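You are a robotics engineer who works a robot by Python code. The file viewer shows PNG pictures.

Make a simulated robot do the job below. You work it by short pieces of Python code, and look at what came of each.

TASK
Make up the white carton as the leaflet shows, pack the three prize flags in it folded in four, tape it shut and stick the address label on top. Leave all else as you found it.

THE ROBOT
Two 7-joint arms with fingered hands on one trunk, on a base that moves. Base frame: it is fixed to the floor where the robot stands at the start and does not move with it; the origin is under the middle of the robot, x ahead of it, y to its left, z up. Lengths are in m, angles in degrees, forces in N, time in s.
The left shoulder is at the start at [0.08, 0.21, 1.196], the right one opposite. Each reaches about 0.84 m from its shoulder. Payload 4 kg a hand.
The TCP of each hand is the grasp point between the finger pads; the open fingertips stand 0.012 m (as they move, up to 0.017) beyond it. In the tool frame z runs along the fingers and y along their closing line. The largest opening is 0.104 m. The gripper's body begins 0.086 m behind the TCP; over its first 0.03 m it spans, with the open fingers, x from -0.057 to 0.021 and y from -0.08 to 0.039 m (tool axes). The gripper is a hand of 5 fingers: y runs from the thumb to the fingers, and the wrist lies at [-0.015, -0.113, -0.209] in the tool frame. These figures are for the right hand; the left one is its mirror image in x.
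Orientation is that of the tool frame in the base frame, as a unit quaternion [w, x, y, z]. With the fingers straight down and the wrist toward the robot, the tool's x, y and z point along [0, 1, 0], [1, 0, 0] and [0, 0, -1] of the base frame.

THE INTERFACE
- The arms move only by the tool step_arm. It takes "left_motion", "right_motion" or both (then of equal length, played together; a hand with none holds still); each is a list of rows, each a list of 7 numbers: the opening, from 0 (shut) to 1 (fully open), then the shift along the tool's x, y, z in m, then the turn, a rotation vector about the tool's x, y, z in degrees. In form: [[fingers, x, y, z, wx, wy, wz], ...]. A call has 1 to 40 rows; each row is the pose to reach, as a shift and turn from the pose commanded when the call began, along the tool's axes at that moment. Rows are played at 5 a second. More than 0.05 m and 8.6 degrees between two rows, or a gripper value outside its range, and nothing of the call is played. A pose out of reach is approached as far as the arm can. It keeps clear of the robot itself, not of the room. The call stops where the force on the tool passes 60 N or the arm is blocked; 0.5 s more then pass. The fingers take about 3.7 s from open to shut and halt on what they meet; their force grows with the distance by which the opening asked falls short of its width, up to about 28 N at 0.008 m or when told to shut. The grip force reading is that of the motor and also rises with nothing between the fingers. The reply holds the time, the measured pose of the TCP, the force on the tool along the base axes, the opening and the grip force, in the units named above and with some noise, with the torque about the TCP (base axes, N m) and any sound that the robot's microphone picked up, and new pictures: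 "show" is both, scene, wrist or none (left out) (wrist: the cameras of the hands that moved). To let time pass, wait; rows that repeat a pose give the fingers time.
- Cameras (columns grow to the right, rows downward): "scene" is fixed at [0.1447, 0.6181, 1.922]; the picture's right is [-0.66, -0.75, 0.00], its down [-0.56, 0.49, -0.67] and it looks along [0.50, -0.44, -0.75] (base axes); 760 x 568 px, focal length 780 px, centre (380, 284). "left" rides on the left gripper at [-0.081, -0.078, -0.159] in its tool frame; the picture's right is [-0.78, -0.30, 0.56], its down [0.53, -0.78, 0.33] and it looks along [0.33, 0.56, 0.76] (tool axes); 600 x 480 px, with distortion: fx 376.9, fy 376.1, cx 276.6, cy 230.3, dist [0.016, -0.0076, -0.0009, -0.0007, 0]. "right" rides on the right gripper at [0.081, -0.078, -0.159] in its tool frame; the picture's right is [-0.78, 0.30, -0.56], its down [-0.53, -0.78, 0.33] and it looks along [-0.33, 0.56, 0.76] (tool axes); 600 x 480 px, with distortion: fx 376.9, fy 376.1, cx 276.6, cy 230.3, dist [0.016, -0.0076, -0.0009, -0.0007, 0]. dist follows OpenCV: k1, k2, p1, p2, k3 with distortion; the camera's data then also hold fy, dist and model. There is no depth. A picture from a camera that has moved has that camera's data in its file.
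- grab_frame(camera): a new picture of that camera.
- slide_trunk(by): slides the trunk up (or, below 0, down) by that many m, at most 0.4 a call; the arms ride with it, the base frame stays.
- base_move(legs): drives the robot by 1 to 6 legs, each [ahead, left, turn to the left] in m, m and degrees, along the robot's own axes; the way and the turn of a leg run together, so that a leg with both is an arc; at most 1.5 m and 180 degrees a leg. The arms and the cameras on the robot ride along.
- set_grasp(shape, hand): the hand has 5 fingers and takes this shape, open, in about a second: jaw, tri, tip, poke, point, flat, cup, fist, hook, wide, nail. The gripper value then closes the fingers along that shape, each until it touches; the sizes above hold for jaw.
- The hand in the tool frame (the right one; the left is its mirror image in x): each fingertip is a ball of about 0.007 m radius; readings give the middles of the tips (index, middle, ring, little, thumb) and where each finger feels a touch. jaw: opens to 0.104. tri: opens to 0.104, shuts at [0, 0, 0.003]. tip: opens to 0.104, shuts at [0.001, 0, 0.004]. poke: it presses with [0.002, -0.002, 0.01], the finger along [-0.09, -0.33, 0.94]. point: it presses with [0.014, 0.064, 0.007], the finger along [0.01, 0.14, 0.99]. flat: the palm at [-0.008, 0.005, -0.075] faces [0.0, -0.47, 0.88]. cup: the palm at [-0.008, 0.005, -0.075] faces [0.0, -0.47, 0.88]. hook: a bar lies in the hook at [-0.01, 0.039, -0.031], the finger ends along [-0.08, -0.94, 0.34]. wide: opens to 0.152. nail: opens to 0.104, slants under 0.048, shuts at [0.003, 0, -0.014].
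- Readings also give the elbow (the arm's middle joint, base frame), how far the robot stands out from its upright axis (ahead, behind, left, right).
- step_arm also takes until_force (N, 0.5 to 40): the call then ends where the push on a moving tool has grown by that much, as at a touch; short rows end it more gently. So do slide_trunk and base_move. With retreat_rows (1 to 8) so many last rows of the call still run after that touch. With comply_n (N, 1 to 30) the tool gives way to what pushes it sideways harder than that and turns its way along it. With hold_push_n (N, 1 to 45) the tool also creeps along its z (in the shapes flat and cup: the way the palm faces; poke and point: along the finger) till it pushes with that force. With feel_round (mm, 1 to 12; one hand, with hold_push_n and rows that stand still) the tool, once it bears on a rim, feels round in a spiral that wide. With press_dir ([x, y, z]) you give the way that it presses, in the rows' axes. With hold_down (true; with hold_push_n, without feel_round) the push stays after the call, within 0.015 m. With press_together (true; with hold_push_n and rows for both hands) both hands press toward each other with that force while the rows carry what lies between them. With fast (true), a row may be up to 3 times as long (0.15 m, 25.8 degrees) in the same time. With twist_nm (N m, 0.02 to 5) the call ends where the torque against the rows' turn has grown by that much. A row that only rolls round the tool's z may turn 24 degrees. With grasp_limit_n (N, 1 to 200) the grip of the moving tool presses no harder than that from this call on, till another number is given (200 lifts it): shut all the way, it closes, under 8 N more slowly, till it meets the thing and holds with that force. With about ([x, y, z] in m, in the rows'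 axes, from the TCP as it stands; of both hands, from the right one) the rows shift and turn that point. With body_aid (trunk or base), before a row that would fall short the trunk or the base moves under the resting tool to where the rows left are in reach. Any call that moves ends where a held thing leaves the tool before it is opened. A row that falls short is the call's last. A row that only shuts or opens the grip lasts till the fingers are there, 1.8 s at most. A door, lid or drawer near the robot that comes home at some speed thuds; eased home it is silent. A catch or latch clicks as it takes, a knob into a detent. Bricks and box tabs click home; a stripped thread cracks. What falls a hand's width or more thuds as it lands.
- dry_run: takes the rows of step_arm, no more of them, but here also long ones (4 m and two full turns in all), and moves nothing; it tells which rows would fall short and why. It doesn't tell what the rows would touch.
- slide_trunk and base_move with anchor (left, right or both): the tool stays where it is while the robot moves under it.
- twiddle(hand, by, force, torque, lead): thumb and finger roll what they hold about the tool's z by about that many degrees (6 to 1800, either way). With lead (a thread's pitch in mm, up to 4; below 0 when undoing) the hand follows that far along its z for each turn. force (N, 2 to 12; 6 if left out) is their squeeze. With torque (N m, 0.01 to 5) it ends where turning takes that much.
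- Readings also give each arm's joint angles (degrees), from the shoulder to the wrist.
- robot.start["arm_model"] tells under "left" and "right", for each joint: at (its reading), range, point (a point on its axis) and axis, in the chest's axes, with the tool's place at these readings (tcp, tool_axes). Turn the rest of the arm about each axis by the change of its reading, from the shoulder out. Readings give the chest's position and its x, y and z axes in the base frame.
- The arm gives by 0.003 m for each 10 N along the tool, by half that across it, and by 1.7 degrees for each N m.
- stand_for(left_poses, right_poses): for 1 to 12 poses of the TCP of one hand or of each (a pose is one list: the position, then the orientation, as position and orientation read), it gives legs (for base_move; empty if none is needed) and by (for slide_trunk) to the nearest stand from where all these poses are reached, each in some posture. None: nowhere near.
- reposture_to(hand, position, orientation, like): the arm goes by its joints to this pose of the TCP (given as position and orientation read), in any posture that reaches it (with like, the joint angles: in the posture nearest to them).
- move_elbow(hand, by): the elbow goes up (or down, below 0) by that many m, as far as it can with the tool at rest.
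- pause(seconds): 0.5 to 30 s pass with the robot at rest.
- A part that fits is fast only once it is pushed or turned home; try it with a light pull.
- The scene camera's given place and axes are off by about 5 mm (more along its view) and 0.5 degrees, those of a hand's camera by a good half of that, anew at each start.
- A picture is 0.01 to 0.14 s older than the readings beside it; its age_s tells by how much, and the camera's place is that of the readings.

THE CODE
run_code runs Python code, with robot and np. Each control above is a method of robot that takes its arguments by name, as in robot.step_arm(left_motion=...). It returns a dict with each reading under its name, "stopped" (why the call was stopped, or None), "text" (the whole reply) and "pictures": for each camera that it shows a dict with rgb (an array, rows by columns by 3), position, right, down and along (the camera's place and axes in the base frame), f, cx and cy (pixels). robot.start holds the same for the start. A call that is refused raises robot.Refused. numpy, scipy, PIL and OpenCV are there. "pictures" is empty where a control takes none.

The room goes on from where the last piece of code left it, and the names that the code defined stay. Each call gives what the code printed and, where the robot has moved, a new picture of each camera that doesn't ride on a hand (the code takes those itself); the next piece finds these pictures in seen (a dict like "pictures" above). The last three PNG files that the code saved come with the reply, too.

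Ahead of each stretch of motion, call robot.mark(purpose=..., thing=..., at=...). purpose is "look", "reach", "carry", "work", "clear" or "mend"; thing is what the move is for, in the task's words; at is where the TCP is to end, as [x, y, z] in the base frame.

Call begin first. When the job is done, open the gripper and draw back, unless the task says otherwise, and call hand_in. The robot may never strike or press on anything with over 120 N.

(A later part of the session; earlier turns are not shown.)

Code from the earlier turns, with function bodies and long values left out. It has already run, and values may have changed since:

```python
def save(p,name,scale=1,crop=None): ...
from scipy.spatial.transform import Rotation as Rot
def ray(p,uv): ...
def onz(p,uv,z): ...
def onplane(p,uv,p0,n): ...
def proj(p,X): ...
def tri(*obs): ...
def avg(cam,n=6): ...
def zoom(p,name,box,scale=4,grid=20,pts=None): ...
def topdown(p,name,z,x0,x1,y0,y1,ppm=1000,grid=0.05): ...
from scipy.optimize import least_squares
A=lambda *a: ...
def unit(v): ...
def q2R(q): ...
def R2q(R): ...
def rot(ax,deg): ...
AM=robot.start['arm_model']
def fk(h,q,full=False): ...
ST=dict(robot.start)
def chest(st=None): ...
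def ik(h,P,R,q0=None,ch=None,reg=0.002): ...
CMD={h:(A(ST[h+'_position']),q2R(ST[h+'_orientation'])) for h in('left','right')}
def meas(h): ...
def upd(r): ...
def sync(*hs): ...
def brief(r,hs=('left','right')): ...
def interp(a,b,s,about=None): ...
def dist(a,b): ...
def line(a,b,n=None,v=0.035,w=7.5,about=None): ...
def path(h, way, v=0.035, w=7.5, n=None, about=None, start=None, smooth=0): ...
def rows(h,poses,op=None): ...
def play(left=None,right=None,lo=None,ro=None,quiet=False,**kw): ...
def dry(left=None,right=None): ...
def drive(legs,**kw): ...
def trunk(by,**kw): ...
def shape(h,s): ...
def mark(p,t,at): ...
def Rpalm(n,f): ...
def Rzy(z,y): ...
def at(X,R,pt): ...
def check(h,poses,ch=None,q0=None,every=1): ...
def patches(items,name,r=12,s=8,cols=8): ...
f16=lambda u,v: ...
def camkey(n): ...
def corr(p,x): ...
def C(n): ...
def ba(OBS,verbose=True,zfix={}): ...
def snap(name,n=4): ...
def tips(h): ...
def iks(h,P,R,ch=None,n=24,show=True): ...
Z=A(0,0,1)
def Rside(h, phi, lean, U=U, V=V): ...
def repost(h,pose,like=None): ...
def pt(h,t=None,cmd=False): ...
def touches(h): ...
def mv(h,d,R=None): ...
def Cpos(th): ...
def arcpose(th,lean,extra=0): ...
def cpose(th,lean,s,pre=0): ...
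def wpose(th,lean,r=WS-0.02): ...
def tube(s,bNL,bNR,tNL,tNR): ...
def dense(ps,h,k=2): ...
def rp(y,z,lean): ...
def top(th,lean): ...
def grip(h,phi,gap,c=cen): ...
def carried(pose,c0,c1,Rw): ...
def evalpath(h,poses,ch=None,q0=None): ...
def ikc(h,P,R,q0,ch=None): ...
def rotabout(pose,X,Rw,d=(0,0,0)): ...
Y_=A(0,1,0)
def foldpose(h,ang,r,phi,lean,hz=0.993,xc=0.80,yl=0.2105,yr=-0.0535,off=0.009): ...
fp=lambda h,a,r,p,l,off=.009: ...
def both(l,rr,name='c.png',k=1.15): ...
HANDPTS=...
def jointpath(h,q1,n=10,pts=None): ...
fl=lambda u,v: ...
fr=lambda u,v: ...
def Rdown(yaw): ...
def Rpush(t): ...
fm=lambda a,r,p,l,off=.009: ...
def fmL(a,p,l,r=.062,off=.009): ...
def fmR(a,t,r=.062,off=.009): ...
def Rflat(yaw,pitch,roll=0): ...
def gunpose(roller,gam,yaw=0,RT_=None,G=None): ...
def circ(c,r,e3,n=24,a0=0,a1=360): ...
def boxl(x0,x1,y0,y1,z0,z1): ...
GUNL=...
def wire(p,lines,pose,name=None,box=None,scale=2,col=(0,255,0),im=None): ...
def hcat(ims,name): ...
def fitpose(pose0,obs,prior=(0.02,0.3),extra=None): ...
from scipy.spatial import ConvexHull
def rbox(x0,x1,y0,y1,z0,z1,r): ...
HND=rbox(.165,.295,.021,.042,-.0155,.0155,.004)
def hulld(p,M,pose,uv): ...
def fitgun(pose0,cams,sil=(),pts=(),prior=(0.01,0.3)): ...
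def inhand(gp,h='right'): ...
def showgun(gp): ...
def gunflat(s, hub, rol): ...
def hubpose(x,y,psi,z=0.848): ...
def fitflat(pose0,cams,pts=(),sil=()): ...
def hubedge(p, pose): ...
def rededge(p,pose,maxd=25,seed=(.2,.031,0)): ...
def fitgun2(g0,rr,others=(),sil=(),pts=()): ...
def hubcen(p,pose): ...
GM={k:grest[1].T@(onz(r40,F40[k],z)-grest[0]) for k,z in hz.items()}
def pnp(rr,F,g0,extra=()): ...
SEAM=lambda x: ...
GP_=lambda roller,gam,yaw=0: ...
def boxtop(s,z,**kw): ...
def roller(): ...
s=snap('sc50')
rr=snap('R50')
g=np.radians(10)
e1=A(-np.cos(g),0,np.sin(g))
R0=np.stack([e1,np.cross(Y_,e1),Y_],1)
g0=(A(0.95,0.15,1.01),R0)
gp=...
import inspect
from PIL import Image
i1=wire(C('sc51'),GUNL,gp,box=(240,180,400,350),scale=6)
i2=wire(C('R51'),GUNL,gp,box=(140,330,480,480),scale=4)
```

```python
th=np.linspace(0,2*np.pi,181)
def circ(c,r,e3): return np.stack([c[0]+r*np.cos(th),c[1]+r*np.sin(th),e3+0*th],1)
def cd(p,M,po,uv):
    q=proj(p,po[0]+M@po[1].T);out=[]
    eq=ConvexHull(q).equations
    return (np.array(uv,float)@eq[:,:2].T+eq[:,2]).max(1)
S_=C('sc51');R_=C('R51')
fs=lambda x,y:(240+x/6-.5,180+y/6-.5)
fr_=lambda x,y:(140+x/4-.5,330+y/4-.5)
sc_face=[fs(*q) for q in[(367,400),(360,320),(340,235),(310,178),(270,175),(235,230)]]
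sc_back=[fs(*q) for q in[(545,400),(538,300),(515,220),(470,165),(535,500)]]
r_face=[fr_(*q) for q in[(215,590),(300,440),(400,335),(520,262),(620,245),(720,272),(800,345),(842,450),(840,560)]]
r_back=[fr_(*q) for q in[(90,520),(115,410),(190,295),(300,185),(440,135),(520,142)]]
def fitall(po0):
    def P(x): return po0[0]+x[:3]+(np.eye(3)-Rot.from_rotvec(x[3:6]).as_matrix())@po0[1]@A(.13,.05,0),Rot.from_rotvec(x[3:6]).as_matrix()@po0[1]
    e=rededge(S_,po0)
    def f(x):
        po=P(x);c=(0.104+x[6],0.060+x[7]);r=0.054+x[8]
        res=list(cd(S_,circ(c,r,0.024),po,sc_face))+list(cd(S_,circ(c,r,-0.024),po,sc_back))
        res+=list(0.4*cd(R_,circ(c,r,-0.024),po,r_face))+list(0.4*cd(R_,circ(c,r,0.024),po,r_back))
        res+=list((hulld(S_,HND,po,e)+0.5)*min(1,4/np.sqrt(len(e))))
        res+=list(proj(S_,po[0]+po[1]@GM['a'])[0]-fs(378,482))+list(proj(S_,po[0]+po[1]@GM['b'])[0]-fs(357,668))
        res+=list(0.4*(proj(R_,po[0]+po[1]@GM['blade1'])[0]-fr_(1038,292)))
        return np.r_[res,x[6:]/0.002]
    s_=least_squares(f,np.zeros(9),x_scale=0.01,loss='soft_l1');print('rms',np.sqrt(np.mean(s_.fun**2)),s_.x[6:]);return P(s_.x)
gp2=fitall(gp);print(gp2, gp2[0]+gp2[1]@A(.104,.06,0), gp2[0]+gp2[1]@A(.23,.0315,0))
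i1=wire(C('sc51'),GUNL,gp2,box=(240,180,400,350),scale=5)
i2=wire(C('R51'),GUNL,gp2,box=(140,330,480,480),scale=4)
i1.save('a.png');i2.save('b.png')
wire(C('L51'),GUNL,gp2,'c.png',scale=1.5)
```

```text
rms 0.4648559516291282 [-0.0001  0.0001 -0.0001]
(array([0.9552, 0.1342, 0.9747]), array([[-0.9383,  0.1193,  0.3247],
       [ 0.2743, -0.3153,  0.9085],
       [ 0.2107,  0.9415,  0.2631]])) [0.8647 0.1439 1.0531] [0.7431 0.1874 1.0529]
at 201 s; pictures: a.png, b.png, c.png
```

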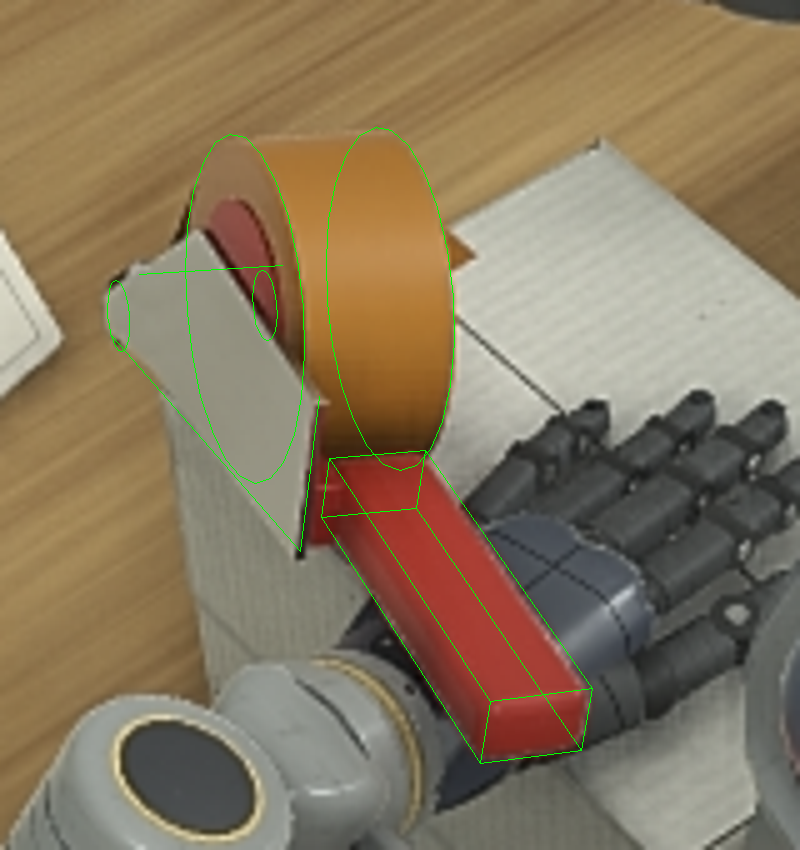

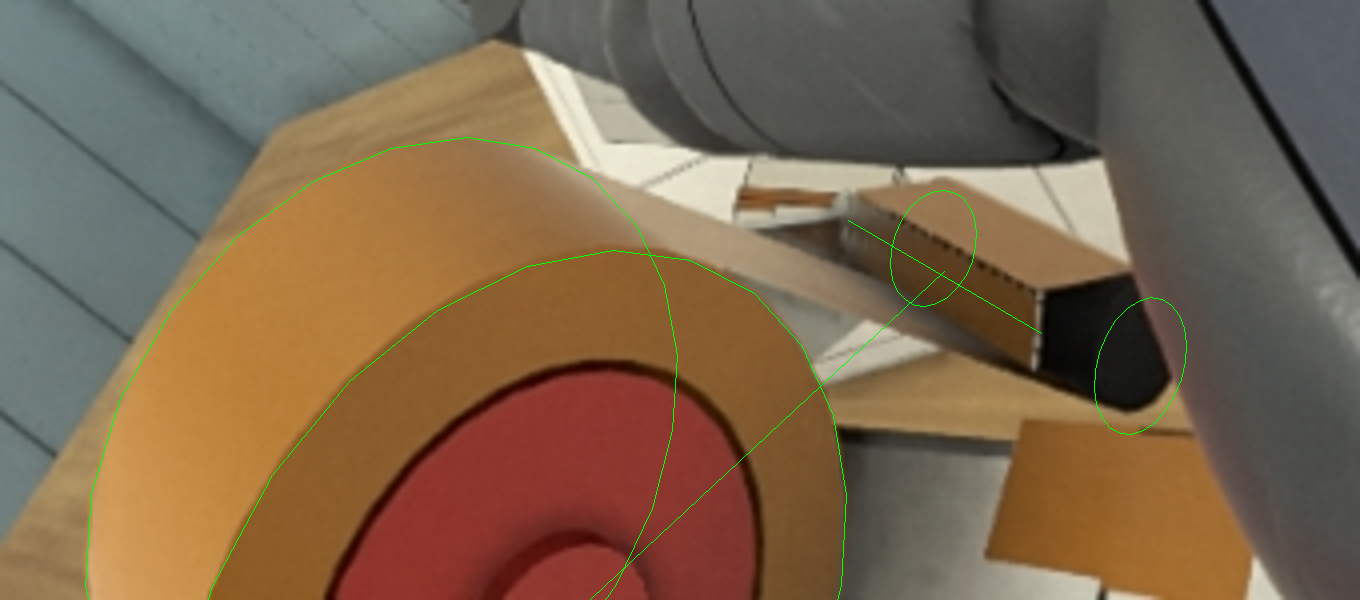

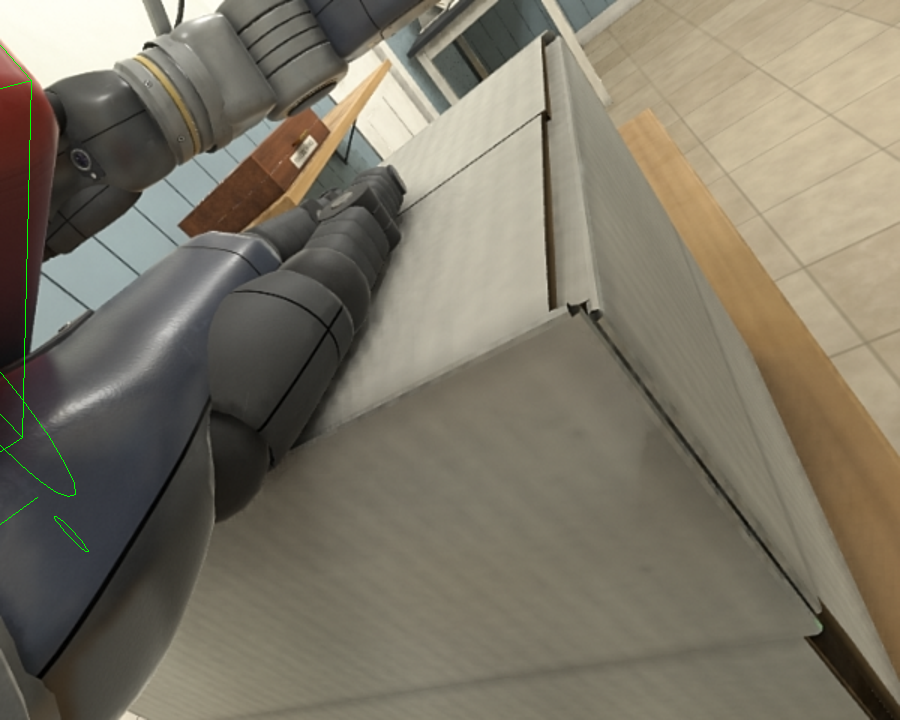

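```python
gp=gp2
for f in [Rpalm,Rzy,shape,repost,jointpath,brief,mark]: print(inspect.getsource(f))
print(A(AM['right']['range']).tolist())
def G_(gpose,p): return gpose[0]+gpose[1]@A(p)
def pinchpose(gpose,tilt=0,pt=(0.128,0.070,0.002)):
    e1,e2,e3=gpose[1].T
    z=rot(e3,tilt)@(-e2);return G_(gpose,pt),Rzy(z,e3)
def gstand(xe,ye,yaw,gam=-10,edge=0.19):
    g=np.radians(gam);Rz=rot(Z,yaw);e1=Rz@A(-np.cos(g),0,np.sin(g));e3=Rz@Y_
    Rg=np.stack([e1,np.cross(e3,e1),e3],1)
    P=A(xe,ye,0)-Rg@A(edge,0.021,0);P[2]=0.7995+0.012
    return P,Rg
for tilt in(-20,0,20):
    pp=pinchpose(gp,tilt);print('tilt',tilt,pp[0],pp[1][:,2])
    iks('right',*pp)
    for yaw in(0,-25):
        gs=gstand(0.63,-0.10,yaw);print(' yaw',yaw,gs[0]);iks('right',*pinchpose(gs,tilt))
```

```text
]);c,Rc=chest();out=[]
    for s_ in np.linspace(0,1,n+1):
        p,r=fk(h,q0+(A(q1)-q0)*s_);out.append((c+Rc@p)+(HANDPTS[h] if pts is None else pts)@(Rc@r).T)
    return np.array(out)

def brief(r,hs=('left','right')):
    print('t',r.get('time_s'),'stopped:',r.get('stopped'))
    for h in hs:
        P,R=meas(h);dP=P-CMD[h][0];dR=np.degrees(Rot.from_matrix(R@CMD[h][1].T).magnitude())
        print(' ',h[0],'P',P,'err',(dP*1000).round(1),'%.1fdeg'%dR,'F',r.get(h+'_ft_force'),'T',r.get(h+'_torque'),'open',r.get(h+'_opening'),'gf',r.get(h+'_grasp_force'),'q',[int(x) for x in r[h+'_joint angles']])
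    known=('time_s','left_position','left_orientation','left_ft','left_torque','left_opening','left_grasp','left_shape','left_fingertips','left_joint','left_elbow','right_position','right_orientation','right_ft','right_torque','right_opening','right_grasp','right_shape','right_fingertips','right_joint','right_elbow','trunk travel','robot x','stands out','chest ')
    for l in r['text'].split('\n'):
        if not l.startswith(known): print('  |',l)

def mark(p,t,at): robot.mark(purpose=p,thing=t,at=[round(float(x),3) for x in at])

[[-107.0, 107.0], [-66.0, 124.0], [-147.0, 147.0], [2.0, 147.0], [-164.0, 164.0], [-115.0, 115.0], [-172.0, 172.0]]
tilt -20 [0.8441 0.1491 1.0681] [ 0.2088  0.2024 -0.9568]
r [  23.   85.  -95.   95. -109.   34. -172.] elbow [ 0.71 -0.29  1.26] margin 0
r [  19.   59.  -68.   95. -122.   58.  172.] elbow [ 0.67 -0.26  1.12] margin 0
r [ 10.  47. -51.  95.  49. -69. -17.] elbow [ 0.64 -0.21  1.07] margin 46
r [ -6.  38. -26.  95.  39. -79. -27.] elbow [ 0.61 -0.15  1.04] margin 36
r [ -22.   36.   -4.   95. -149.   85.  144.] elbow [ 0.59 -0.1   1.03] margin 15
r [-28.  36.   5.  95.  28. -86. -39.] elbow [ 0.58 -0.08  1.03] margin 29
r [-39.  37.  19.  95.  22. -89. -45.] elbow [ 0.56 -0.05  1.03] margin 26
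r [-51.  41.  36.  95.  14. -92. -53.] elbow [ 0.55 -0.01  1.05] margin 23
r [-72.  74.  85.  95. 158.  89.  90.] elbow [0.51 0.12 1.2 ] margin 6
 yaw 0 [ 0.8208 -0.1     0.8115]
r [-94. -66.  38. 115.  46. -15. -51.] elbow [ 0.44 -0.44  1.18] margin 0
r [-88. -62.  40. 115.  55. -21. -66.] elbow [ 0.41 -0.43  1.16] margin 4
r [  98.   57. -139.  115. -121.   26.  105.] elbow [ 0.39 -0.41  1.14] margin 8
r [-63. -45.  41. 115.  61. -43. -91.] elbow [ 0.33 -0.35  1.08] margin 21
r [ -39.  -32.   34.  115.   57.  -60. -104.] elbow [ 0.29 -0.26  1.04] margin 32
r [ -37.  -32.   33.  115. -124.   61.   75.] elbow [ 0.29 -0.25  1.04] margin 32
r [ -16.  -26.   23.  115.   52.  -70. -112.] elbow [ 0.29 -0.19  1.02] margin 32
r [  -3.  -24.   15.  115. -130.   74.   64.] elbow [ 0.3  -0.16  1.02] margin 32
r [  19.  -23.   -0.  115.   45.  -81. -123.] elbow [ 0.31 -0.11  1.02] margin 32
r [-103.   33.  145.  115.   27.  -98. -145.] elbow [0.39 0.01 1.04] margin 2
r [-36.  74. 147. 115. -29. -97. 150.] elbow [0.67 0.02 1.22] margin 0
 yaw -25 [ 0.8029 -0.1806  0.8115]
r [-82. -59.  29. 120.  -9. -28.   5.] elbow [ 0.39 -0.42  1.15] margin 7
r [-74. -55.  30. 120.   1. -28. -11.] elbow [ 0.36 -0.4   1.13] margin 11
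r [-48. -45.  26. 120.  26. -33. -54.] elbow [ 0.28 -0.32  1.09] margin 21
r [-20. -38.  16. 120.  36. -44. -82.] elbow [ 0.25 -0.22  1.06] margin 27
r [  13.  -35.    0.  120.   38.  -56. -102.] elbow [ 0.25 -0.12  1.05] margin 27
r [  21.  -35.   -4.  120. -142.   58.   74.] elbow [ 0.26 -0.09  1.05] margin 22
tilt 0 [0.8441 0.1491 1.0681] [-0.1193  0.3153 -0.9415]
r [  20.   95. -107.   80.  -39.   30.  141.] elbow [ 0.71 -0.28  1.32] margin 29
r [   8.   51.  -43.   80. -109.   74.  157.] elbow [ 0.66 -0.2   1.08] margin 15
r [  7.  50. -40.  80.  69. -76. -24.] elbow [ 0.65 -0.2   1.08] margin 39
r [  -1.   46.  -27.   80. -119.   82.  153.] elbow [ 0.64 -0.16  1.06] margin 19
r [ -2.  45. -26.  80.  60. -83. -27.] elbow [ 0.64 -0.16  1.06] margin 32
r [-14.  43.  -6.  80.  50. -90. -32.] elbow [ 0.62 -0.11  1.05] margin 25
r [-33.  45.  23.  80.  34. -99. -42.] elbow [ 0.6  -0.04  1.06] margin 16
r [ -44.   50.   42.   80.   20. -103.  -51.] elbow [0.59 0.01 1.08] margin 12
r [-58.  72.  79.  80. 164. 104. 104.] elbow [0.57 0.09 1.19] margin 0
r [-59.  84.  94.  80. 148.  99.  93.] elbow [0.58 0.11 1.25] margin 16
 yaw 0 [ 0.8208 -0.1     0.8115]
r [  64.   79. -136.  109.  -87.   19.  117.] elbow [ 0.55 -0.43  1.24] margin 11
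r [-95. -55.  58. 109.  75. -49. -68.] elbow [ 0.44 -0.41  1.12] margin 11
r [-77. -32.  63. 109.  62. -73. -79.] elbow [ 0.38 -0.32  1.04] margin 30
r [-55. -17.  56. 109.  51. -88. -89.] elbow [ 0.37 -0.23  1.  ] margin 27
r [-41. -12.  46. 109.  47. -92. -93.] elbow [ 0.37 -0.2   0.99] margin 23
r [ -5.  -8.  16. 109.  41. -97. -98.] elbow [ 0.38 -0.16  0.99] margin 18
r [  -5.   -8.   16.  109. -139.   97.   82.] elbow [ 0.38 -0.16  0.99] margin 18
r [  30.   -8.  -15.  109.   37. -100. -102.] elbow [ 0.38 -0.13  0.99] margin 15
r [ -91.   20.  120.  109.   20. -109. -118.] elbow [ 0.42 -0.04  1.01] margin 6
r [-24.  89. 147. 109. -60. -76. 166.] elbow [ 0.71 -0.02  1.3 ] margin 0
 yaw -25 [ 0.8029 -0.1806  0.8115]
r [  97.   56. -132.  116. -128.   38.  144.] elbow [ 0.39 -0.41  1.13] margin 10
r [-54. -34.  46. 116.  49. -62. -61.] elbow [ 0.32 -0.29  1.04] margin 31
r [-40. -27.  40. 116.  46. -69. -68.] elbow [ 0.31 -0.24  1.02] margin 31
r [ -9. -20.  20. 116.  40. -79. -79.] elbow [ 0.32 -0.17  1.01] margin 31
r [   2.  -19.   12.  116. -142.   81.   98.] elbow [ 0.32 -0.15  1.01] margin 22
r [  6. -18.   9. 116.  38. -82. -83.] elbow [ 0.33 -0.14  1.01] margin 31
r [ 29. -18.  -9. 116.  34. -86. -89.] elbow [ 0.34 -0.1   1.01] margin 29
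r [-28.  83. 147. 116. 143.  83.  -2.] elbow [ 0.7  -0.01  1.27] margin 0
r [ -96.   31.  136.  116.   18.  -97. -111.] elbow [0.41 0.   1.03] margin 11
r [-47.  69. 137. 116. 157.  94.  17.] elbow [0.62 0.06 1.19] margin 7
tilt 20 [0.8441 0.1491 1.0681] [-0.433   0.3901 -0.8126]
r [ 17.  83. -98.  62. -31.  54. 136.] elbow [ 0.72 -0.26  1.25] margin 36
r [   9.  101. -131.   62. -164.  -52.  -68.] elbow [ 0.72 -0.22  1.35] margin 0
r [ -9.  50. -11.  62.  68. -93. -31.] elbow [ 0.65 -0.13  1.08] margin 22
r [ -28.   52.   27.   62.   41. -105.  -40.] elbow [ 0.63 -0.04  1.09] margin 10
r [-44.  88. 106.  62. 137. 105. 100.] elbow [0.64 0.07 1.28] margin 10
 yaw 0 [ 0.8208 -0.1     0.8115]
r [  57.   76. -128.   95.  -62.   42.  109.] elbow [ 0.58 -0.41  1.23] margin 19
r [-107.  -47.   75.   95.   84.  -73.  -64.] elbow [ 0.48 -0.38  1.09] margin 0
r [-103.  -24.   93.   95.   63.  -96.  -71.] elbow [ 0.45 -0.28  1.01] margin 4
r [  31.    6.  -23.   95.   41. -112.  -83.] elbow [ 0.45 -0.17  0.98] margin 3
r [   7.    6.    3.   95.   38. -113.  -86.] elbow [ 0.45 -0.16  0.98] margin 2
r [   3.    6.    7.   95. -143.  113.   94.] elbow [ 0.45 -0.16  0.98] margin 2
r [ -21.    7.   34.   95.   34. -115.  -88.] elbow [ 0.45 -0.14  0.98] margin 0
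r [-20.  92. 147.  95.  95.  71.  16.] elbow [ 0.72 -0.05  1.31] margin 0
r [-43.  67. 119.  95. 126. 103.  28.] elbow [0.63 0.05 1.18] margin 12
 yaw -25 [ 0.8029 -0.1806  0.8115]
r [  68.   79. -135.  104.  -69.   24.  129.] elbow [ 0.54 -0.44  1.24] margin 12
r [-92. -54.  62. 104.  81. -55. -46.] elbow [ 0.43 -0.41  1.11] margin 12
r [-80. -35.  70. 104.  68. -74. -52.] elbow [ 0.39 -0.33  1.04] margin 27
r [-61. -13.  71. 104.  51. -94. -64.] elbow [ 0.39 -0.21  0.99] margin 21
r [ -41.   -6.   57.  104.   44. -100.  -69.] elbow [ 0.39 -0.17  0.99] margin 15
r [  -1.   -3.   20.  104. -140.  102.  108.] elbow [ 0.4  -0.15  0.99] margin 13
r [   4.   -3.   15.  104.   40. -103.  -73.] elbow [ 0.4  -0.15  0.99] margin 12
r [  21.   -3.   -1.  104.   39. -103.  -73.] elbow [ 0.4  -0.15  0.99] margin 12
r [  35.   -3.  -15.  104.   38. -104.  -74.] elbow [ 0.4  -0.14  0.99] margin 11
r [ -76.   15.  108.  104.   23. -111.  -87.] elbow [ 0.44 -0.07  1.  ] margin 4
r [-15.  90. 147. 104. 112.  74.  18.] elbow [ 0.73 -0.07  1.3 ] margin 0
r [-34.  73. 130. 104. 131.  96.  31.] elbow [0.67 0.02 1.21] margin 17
at 201 s; pictures: none, as the robot has not moved
```

```python
from scipy.spatial import cKDTree
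def gunpts():
    P=[]
    for e3 in(-.024,0,.024):
        for r in(.054,.035,.015): P+=list(circ((.104,.06),r,e3)[::8])
        P+=list(circ((0,0),.012,e3)[::30]);P.append(A(.008,.028,e3))
    for e1 in np.arange(.165,.296,.01):
        for e2 in(.021,.042):
            for e3 in(-.0155,.0155): P.append(A(e1,e2,e3))
    for e1 in np.arange(0,.181,.01):
        for e2 in np.linspace(-.008+e1*.155,min(.073,.03+e1*.6),5): P.append(A(e1,e2,.029))
    return np.array(P)
GPTS=gunpts()
pp=pinchpose(gp,-20)
print(dist(CMD['right'],pp), HANDPTS['right'].round(3).tolist())
pre=(pp[0]-0.085*pp[1][:,2],pp[1])
mid=interp(CMD['right'],pre,0.55);mid=(mid[0]+A(0,-0.01,0.055),mid[1])
ps=path('right',[mid,pre,(pp[0]-0.05*pp[1][:,2],pp[1])],smooth=1)
T_=cKDTree(gp[0]+GPTS@gp[1].T)
JT=A([[0.006,0.059,0.003],[-0.011,0.059,0.004],[-0.028,0.06,0],[-0.043,0.057,-0.019],[0,-0.06,0.002],[0,-0.05,-0.04],[0.01,0.06,-0.04],[-0.05,0.06,-0.05]])
for P,R in ps: print(P.round(3),'clear %.3f'%T_.query(P+JT@R.T)[0].min())
check('right',ps,every=3)
print(dry(right=ps))
```

```text
(np.float64(0.12427403690103843), np.float64(103.76823721840928)) [[0.012, 0.094, -0.021], [-0.011, 0.106, -0.019], [-0.033, 0.097, -0.024], [-0.055, 0.075, -0.036], [0.05, 0.057, -0.046], [0.025, 0.004, -0.068], [-0.05, 0.0, -0.08], [0.081, -0.078, -0.159], [-0.015, -0.113, -0.209]]
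[0.903 0.063 1.132] clear 0.049
[0.898 0.067 1.141] clear 0.052
[0.892 0.07  1.15 ] clear 0.056
[0.886 0.074 1.159] clear 0.061
[0.88  0.078 1.168] clear 0.066
[0.874 0.082 1.177] clear 0.072
[0.868 0.086 1.185] clear 0.079
[0.862 0.091 1.189] clear 0.082
[0.857 0.097 1.184] clear 0.079
[0.851 0.104 1.178] clear 0.074
[0.845 0.111 1.171] clear 0.070
[0.839 0.117 1.164] clear 0.066
[0.833 0.124 1.157] clear 0.063
[0.83  0.131 1.146] clear 0.055
[0.834 0.139 1.116] clear 0.037
r 0 [ 35.  27. -51.  84. 113. -39.  -8.] err 0.000 0.0 margin 51 elbow [ 0.53 -0.24  1.01]
r 3 [ 37.  39. -56.  89. 102. -43.  -4.] err 0.000 0.0 margin 58 elbow [ 0.57 -0.28  1.05]
r 6 [ 36.  53. -59.  94.  94. -48.  -0.] err 0.000 0.0 margin 53 elbow [ 0.62 -0.31  1.1 ]
r 9 [ 32.  64. -62.  97.  85. -53.  -0.] err 0.000 0.0 margin 50 elbow [ 0.65 -0.32  1.15]
r 12 [ 27.  73. -68. 100.  75. -57.   1.] err 0.000 0.0 margin 47 elbow [ 0.68 -0.3   1.19]
r 14 [ 23.  73. -74.  99.  67. -56.   0.] err 0.000 0.0 margin 48 elbow [ 0.69 -0.29  1.19]
every row is in reach
right fingertips at the last pose, as now bent (base frame): [[0.834, 0.16, 1.117], [0.846, 0.144, 1.116], [0.865, 0.151, 1.126], [0.883, 0.16, 1.144], [0.831, 0.136, 1.112]]
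{'stopped': None, 'text': 'every row is in reach\nright fingertips at the last pose, as now bent (base frame): [[0.834, 0.16, 1.117], [0.846, 0.144, 1.116], [0.865, 0.151, 1.126], [0.883, 0.16, 1.144], [0.831, 0.136, 1.112]]', 'every row is in reach': '', 'right fingertips at the last pose, as now bent (base frame)': [[0.834, 0.16, 1.117], [0.846, 0.144, 1.116], [0.865, 0.151, 1.126], [0.883, 0.16, 1.144], [0.831, 0.136, 1.112]], 'pictures': {}}
at 201 s; pictures: scene
```

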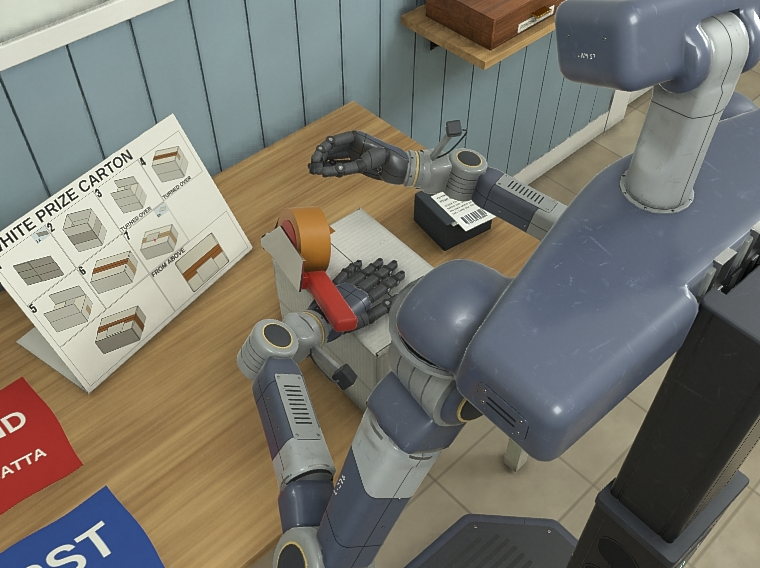

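```python
mark('mend','tape gun',pp[0])
shape('right','jaw')
ps=path('right',[mid,pre,(pp[0]-0.03*pp[1][:,2],pp[1])],smooth=1)
r=play(right=ps,ro=0.86)
snap('R52');snap('sc52')
i1=wire(C('R52'),GUNL,gp,scale=1.6);i2=wire(C('sc52'),GUNL,gp,box=(220,120,420,350),scale=3.3)
hcat([i1,i2],'a.png')
print((tips('right')-gp[0])@gp[1])
```

```text
right jaw [[0.006, 0.0535, 0.0031], [-0.0109, 0.0581, 0.0033], [-0.0273, 0.0551, 0.0023], [-0.0425, 0.0526, -0.0169], [-0.0003, -0.0573, 0.0021]] None
t 205.6 stopped: None
  r P [0.837  0.143  1.0971] err [-0.8 -0.   0.3] 0.1deg F [0.1, -1.6, 1.5] T [-0.17, 0.09, 0.1] open 0.0908 gf 0.1 q [22, 70, -75, 98, 64, -53, 0]
  | left_touch: [-, [0.0107, 0.1027, -0.0134], -, -, [-0.0222, 0.0042, -0.0663]]
  | right joints allow a turn about the tool's z of: [160.0, -160.0]
  | stops so far: 1, the hardest at 62 N
[[ 0.1423  0.0911  0.0493]
 [ 0.1275  0.0981  0.0536]
 [ 0.1128  0.1086  0.0551]
 [ 0.1049  0.1289  0.0543]
 [ 0.1386  0.0954 -0.0515]]
at 206 s; pictures: scene, a.png
```

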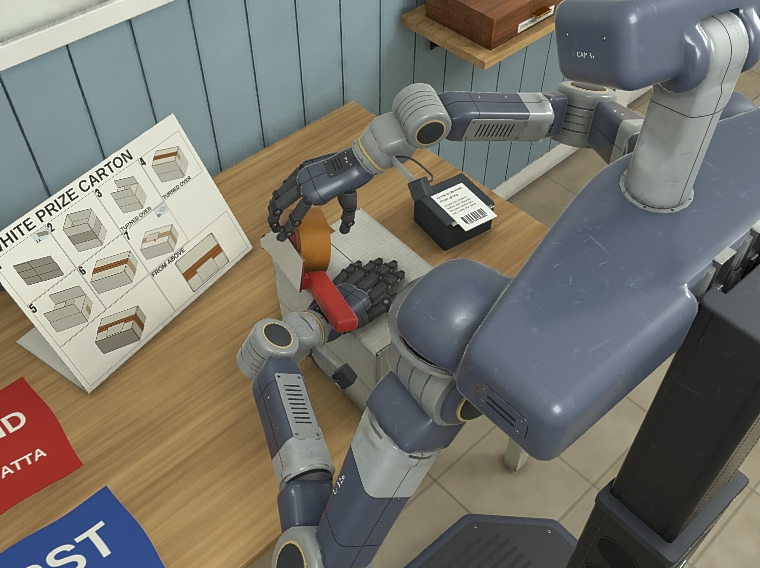

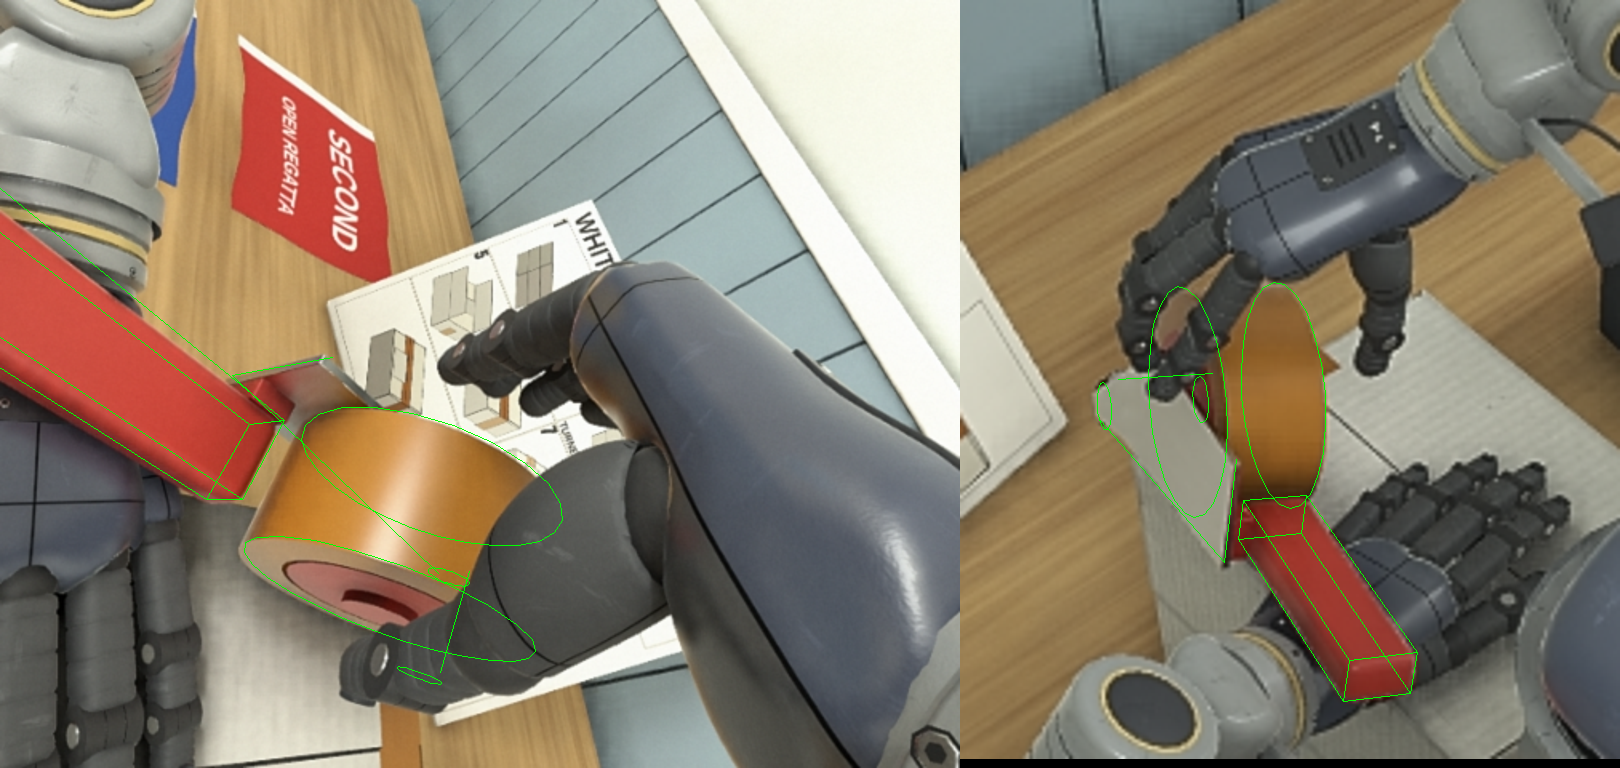

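```python
ps=line(CMD['right'],pp,3)
r=play(right=ps+[pp]*3,ro=[0.82,0.76,0.7,0.55,0.0,0.0])
print(ST['right_touch'])
print((tips('right')-gp[0])@gp[1])
snap('R53');snap('sc53')
i1=wire(C('R53'),GUNL,gp,scale=1.6);i2=wire(C('sc53'),GUNL,gp,box=(220,120,420,350),scale=3.3)
hcat([i1,i2],'a.png')
```

```text
t 209.0 stopped: None
  r P [0.8427 0.149  1.0682] err [-1.4 -0.1  0.1] 0.1deg F [0.1, -1.6, 1.3] T [-0.11, -0.1, 0.14] open 0.0432 gf 28.2 q [21, 68, -78, 95, 62, -50, -1]
  | left_mean force: [0.76, -2.94, 2.22]
  | left_touch: [-, [0.011, 0.1031, -0.0139], -, -, [-0.023, 0.0024, -0.0662]]
  | right_mean force: [-0.55, -2.95, 1.66]
  | right_touch: [[0.0059, 0.0289, 0.0037], [-0.0102, 0.0295, 0.0044], [-0.0284, 0.025, 0.0001], [-0.0424, 0.0239, -0.0102], [-0.0006, -0.0253, 0.0027]]
  | right joints allow a turn about the tool's z of: [170.0, -160.0]
  | stops so far: 1, the hardest at 62 N
[[0.0059, 0.0289, 0.0037], [-0.0102, 0.0295, 0.0044], [-0.0284, 0.025, 0.0001], [-0.0424, 0.0239, -0.0102], [-0.0006, -0.0253, 0.0027]]
[[ 0.1335  0.0637  0.033 ]
 [ 0.1171  0.0699  0.0342]
 [ 0.1021  0.0798  0.0319]
 [ 0.0932  0.0963  0.03  ]
 [ 0.1282  0.068  -0.0286]]
at 209 s; pictures: scene, a.png
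```

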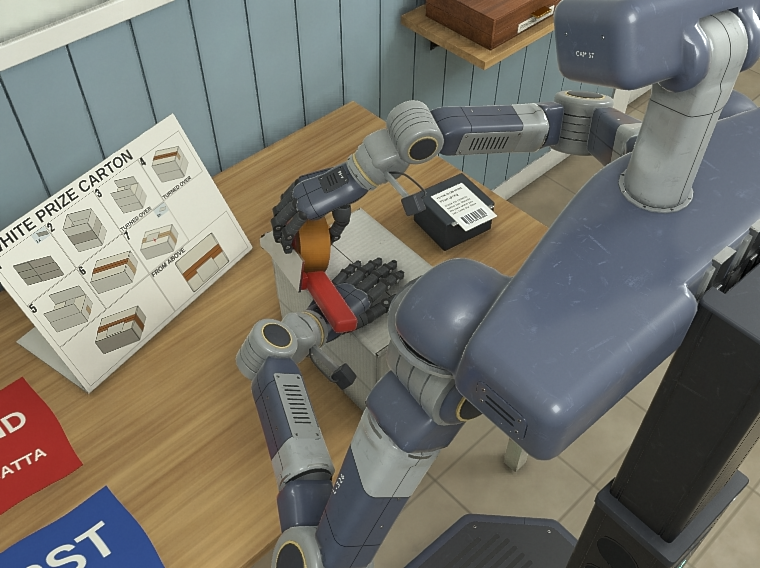

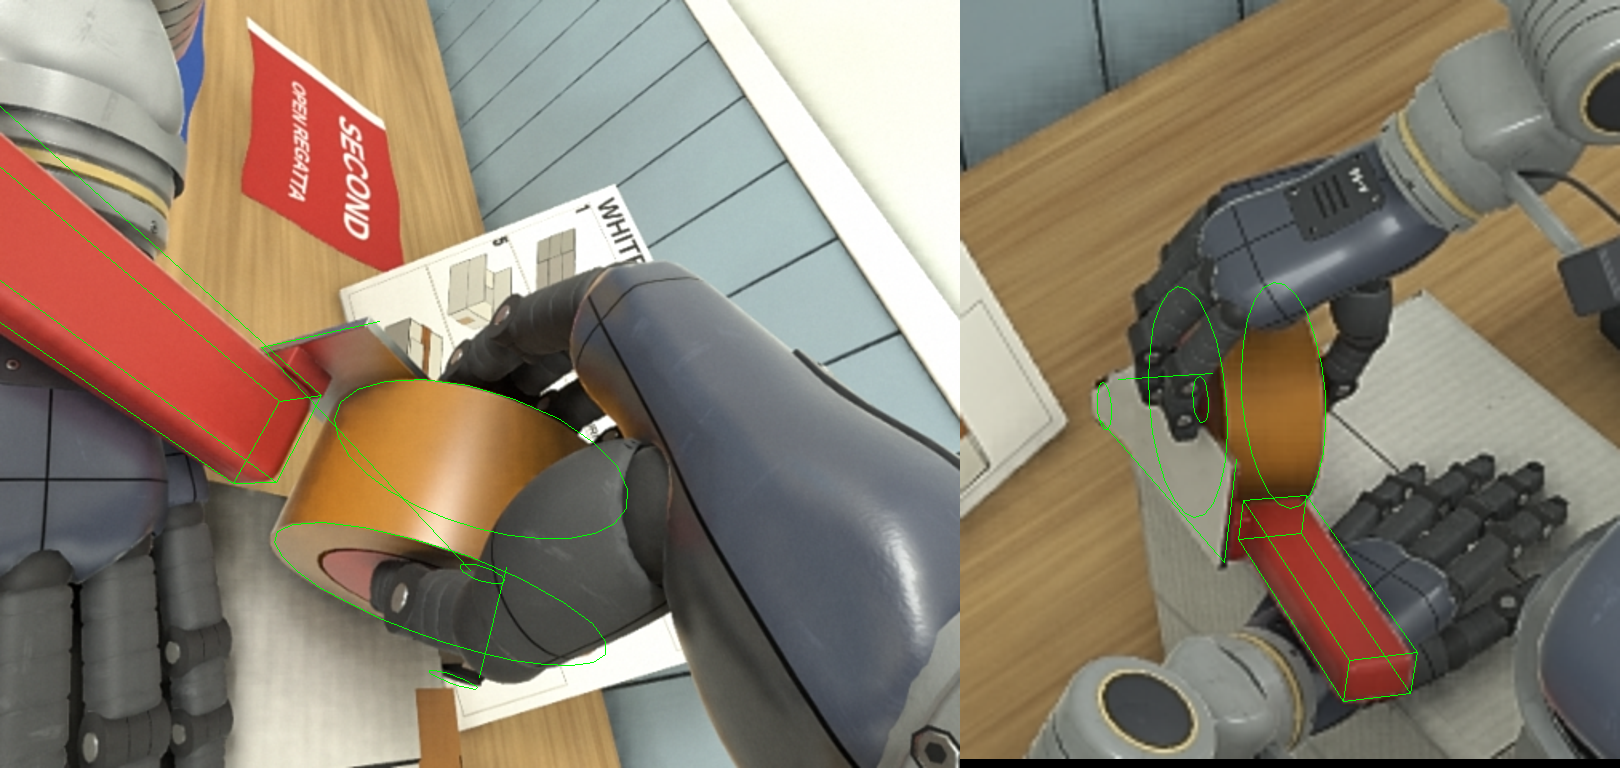

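```python
RT,GG=inhand(gp)
up=mv('right',(0.0,0,0.065))
mark('mend','tape gun',up[0])
r=play(right=line(CMD['right'],up,5),ro=0)
def gnow(h='right'):
    P,R=meas(h);return P+R@RT,R@GG
snap('R54');snap('sc54')
i1=wire(C('R54'),GUNL,gnow(),scale=1.6);i2=wire(C('sc54'),GUNL,gnow(),box=(220,100,420,330),scale=3.3)
hcat([i1,i2],'a.png')
def palmpose(gpose,psi,e1c=0.227,a=0.03,n=0.015,h='right'):
    # handle's middle at (a,n) in palm coordinates; palm tilted by psi from lying flat on the handle's top
    e1,e2,e3=gpose[1].T
    f=np.cos(np.radians(psi))*e3+np.sin(np.radians(psi))*e2
    nn=np.sin(np.radians(psi))*e3-np.cos(np.radians(psi))*e2
    R=Rpalm(nn,f)
    pt_=A(-0.015,0.005,-0.075)+a*A(0,.88,.47)+n*A(0,-.47,.88)
    return at(G_(gpose,(e1c,0.0315,0)),R,pt_)
for yaw in(0,-20):
    gs=gstand(0.63,-0.10,yaw)
    for psi in(0,35):
        hp=palmpose(gs,psi);print('yaw',yaw,'psi',psi,hp[0]);iks('right',*hp)
```

```text
t 210.5 stopped: None
  r P [0.8427 0.1496 1.1332] err [-1.4  0.5  0.1] 0.1deg F [-1.4, -0.4, -5.7] T [0.11, -0.16, -0.26] open 0.0432 gf 27.7 q [19, 76, -72, 96, 68, -56, 1]
  | left_touch: [-, [0.0111, 0.1033, -0.0131], -, -, [-0.0242, 0.004, -0.065]]
  | right_touch: [[0.0059, 0.0284, 0.0034], [-0.0112, 0.0276, 0.0037], [-0.0282, 0.0241, -0.0003], [-0.0406, 0.0242, -0.0105], [0.0014, -0.0253, 0.0029]]
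  | right joints allow a turn about the tool's z of: [170.0, -160.0]
  | stops so far: 1, the hardest at 62 N
yaw 0 psi 0 [ 0.5863 -0.0991  0.7478]
r [-93. -54.  29.  75. -25.  48.  23.] elbow [ 0.44 -0.41  1.12] margin 12
r [  94.   50. -147.   75.  -38.   52.   31.] elbow [ 0.41 -0.4   1.11] margin 0
r [-80. -47.  36.  75. -48.  55.  35.] elbow [ 0.39 -0.38  1.1 ] margin 19
r [-69. -41.  41.  75. -64.  63.  42.] elbow [ 0.35 -0.35  1.07] margin 25
r [-48. -29.  46.  75. -88.  80.  46.] elbow [ 0.32 -0.27  1.03] margin 35
r [ -46.  -29.   46.   75.   91.  -81. -134.] elbow [ 0.32 -0.26  1.03] margin 34
r [ -19.  -18.   40.   75.   72.  -96. -136.] elbow [ 0.33 -0.18  1.01] margin 19
r [   8.  -13.   25.   75.   60. -103. -140.] elbow [ 0.35 -0.14  1.  ] margin 12
r [ -5.  50. 147.  75. 117. 101. -25.] elbow [ 0.68 -0.13  1.11] margin 0
r [  -5.   50.  147.   75.  -62. -102.  156.] elbow [ 0.68 -0.12  1.11] margin 0
r [ -22.   41.  139.   75.  -39. -114.  166.] elbow [ 0.62 -0.07  1.07] margin 1
yaw 0 psi 35 [ 0.5845 -0.0685  0.7578]
r [-107.  -26.   59.   26.  -33.  104.   15.] elbow [ 0.46 -0.3   1.02] margin 0
r [  74.   26. -118.   26.  -36.  105.   16.] elbow [ 0.46 -0.3   1.02] margin 10
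r [-101.  -20.   83.   26.  119. -109. -160.] elbow [ 0.44 -0.27  1.01] margin 6
r [-102.  -16.  102.   26.  101. -113. -158.] elbow [ 0.44 -0.24  1.  ] margin 2
yaw -20 psi 0 [ 0.5892 -0.0842  0.7478]
r [-107.  -58.    8.   82. -133.  -43.  156.] elbow [ 0.51 -0.41  1.14] margin 0
r [-74. -50.  22.  82. -21.  36.  19.] elbow [ 0.36 -0.39  1.11] margin 16
r [-66. -48.  24.  82. -36.  39.  28.] elbow [ 0.33 -0.37  1.1 ] margin 18
r [-36. -38.  28.  82. -74.  58.  46.] elbow [ 0.27 -0.26  1.06] margin 28
r [ -29.  -35.   28.   82.  100.  -63. -133.] elbow [ 0.27 -0.24  1.05] margin 31
r [  -0.  -28.   23.   82.   80.  -79. -133.] elbow [ 0.28 -0.15  1.03] margin 36
r [  14.  -26.   18.   82.   73.  -86. -135.] elbow [ 0.3  -0.12  1.02] margin 29
r [  33.  -24.   11.   82.   64.  -93. -138.] elbow [ 0.32 -0.08  1.02] margin 22
yaw -20 psi 35 [ 0.598  -0.0549  0.7578]
r [-104.  -33.   20.   38.   16.   91.   -2.] elbow [ 0.47 -0.33  1.04] margin 3
r [-94. -31.  28.  38.   1.  90.   4.] elbow [ 0.44 -0.33  1.04] margin 13
r [-83. -27.  37.  38. -18.  91.  10.] elbow [ 0.41 -0.31  1.03] margin 24
r [ 101.   26. -140.   38.  -24.   92.   12.] elbow [ 0.4  -0.3   1.02] margin 6
r [-65. -20.  50.  38. -47.  96.  19.] elbow [ 0.37 -0.26  1.01] margin 19
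r [-53. -16.  56.  38. -65. 102.  22.] elbow [ 0.37 -0.22  1.  ] margin 13
r [-39. -11.  60.  38. -81. 107.  24.] elbow [ 0.38 -0.19  0.99] margin 8
r [ -18.   -6.   55.   38.   83. -113. -156.] elbow [ 0.39 -0.16  0.99] margin 2
r [   0.   -4.   44.   38.   76. -115. -157.] elbow [ 0.4  -0.14  0.99] margin 0
at 211 s; pictures: scene, a.png
```

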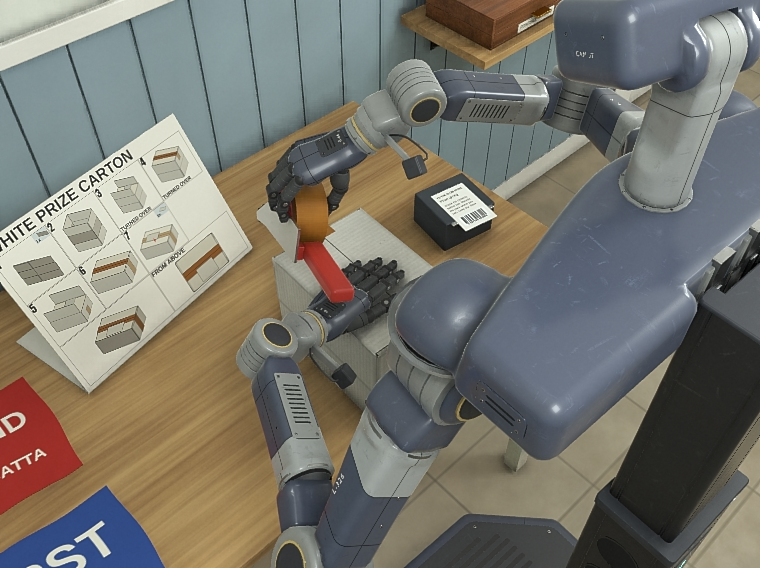

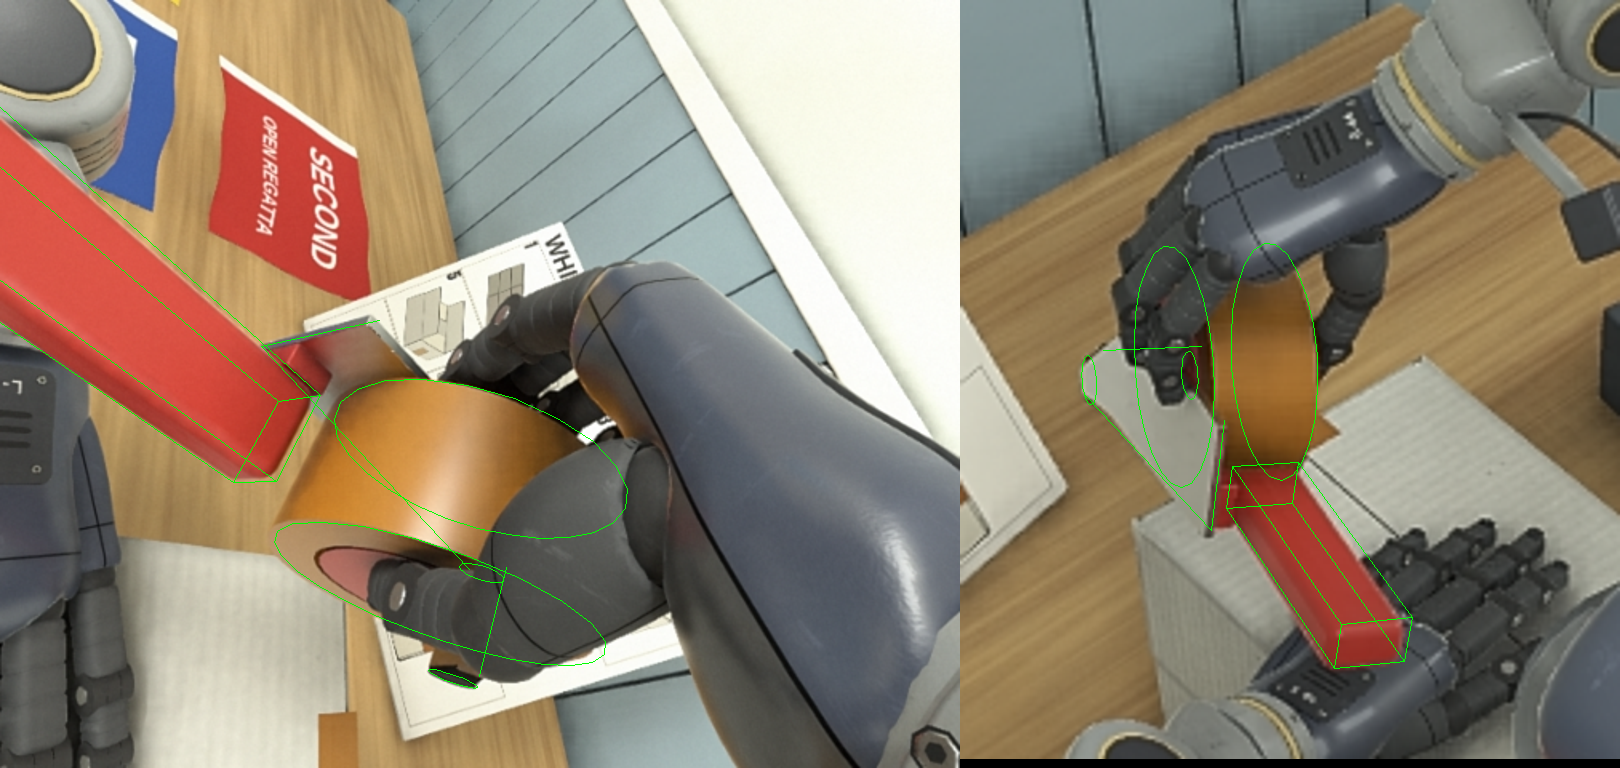

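```python
def handfor(gpose,RT_=None,GG_=None):
    RT_=RT if RT_ is None else RT_;GG_=GG if GG_ is None else GG_
    R=gpose[1]@GG_.T;return gpose[0]-R@RT_,R
gs=gstand(0.630,-0.112,0,-9.5,0.180);print(gs)
hs_=handfor(gs)
p1=interp(CMD['right'],hs_,0.45);p1=(A(0.80,-0.09,1.12),p1[1])
p2=(hs_[0]+A(0.0,0,0.08),hs_[1]);p3=(hs_[0]+A(0,0,0.014),hs_[1])
ps=path('right',[p1,p2,p3],smooth=1.5)
for P,R in ps:
    X=P+R@RT+GPTS@(R@GG).T
    inb=X[(X[:,0]>0.645)&(X[:,0]<0.925)&(X[:,1]>-0.025)]
    print(P.round(3),'min z over carton',inb[:,2].min().round(3) if len(inb) else None,'ymax',X[:,1].max().round(3),'xmax',X[:,0].max().round(3),'ymin',X[:,1].min().round(3),'zmin',X[:,2].min().round(3))
check('right',ps,every=3)
print(dry(right=ps)['text'])
```

```text
(array([ 0.811 , -0.112 ,  0.8115]), array([[-0.9863, -0.165 ,  0.    ],
       [ 0.    ,  0.    ,  1.    ],
       [-0.165 ,  0.9863,  0.    ]]))
[0.838 0.115 1.131] min z over carton 1.053 ymax 0.186 xmax 0.971 ymin 0.067 zmin 1.023
[0.832 0.082 1.129] min z over carton 1.053 ymax 0.149 xmax 0.967 ymin 0.035 zmin 1.025
[0.825 0.048 1.128] min z over carton 1.05 ymax 0.112 xmax 0.962 ymin 0.002 zmin 1.026
[0.819 0.015 1.126] min z over carton 1.04 ymax 0.075 xmax 0.957 ymin -0.03 zmin 1.027
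[ 0.813 -0.019  1.124] min z over carton 1.047 ymax 0.038 xmax 0.953 ymin -0.062 zmin 1.029
[ 0.806 -0.053  1.121] min z over carton 1.057 ymax 0.001 xmax 0.947 ymin -0.094 zmin 1.029
[ 0.793 -0.081  1.108] min z over carton None ymax -0.032 xmax 0.936 ymin -0.12 zmin 1.02
[ 0.774 -0.094  1.083] min z over carton None ymax -0.051 xmax 0.919 ymin -0.131 zmin 1.001
[ 0.754 -0.097  1.055] min z over carton None ymax -0.059 xmax 0.9 ymin -0.133 zmin 0.978
[ 0.734 -0.101  1.027] min z over carton None ymax -0.065 xmax 0.882 ymin -0.133 zmin 0.954
[ 0.715 -0.104  0.999] min z over carton None ymax -0.071 xmax 0.864 ymin -0.134 zmin 0.931
[ 0.695 -0.107  0.971] min z over carton None ymax -0.076 xmax 0.845 ymin -0.135 zmin 0.9
[ 0.681 -0.109  0.94 ] min z over carton None ymax -0.081 xmax 0.832 ymin -0.135 zmin 0.865
[ 0.672 -0.11   0.907] min z over carton None ymax -0.083 xmax 0.823 ymin -0.136 zmin 0.832
[ 0.672 -0.111  0.873] min z over carton None ymax -0.083 xmax 0.823 ymin -0.136 zmin 0.798
r 0 [ 26.  75. -72. 100.  71. -57.  -4.] err 0.000 0.0 margin 47 elbow [ 0.69 -0.3   1.2 ]
r 3 [ 46.  72. -72. 110.  80. -62. -20.] err 0.000 0.0 margin 37 elbow [ 0.62 -0.37  1.19]
r 6 [ 65.  66. -73. 116.  89. -68. -42.] err 0.000 0.0 margin 31 elbow [ 0.53 -0.41  1.16]
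r 9 [ 86.  56. -94. 126.  78. -63. -58.] err 0.000 0.0 margin 21 elbow [ 0.43 -0.41  1.12]
r 12 [ 107.   57. -126.  128.   66.  -46.  -77.] err 0.000 0.0 margin 0 elbow [ 0.35 -0.4   1.13]
r 14 [ 106.   57. -138.  118.   65.  -32.  -84.] err 0.000 0.0 margin 1 elbow [ 0.35 -0.4   1.14]
every row is in reach
right fingertips at the last pose, as now bent (base frame): [[0.667, -0.078, 0.866], [0.682, -0.077, 0.875], [0.695, -0.08, 0.886], [0.701, -0.082, 0.905], [0.671, -0.14, 0.869]]
every row is in reach
right fingertips at the last pose, as now bent (base frame): [[0.667, -0.078, 0.866], [0.682, -0.077, 0.875], [0.695, -0.08, 0.886], [0.701, -0.082, 0.905], [0.671, -0.14, 0.869]]
at 211 s; pictures: scene
```

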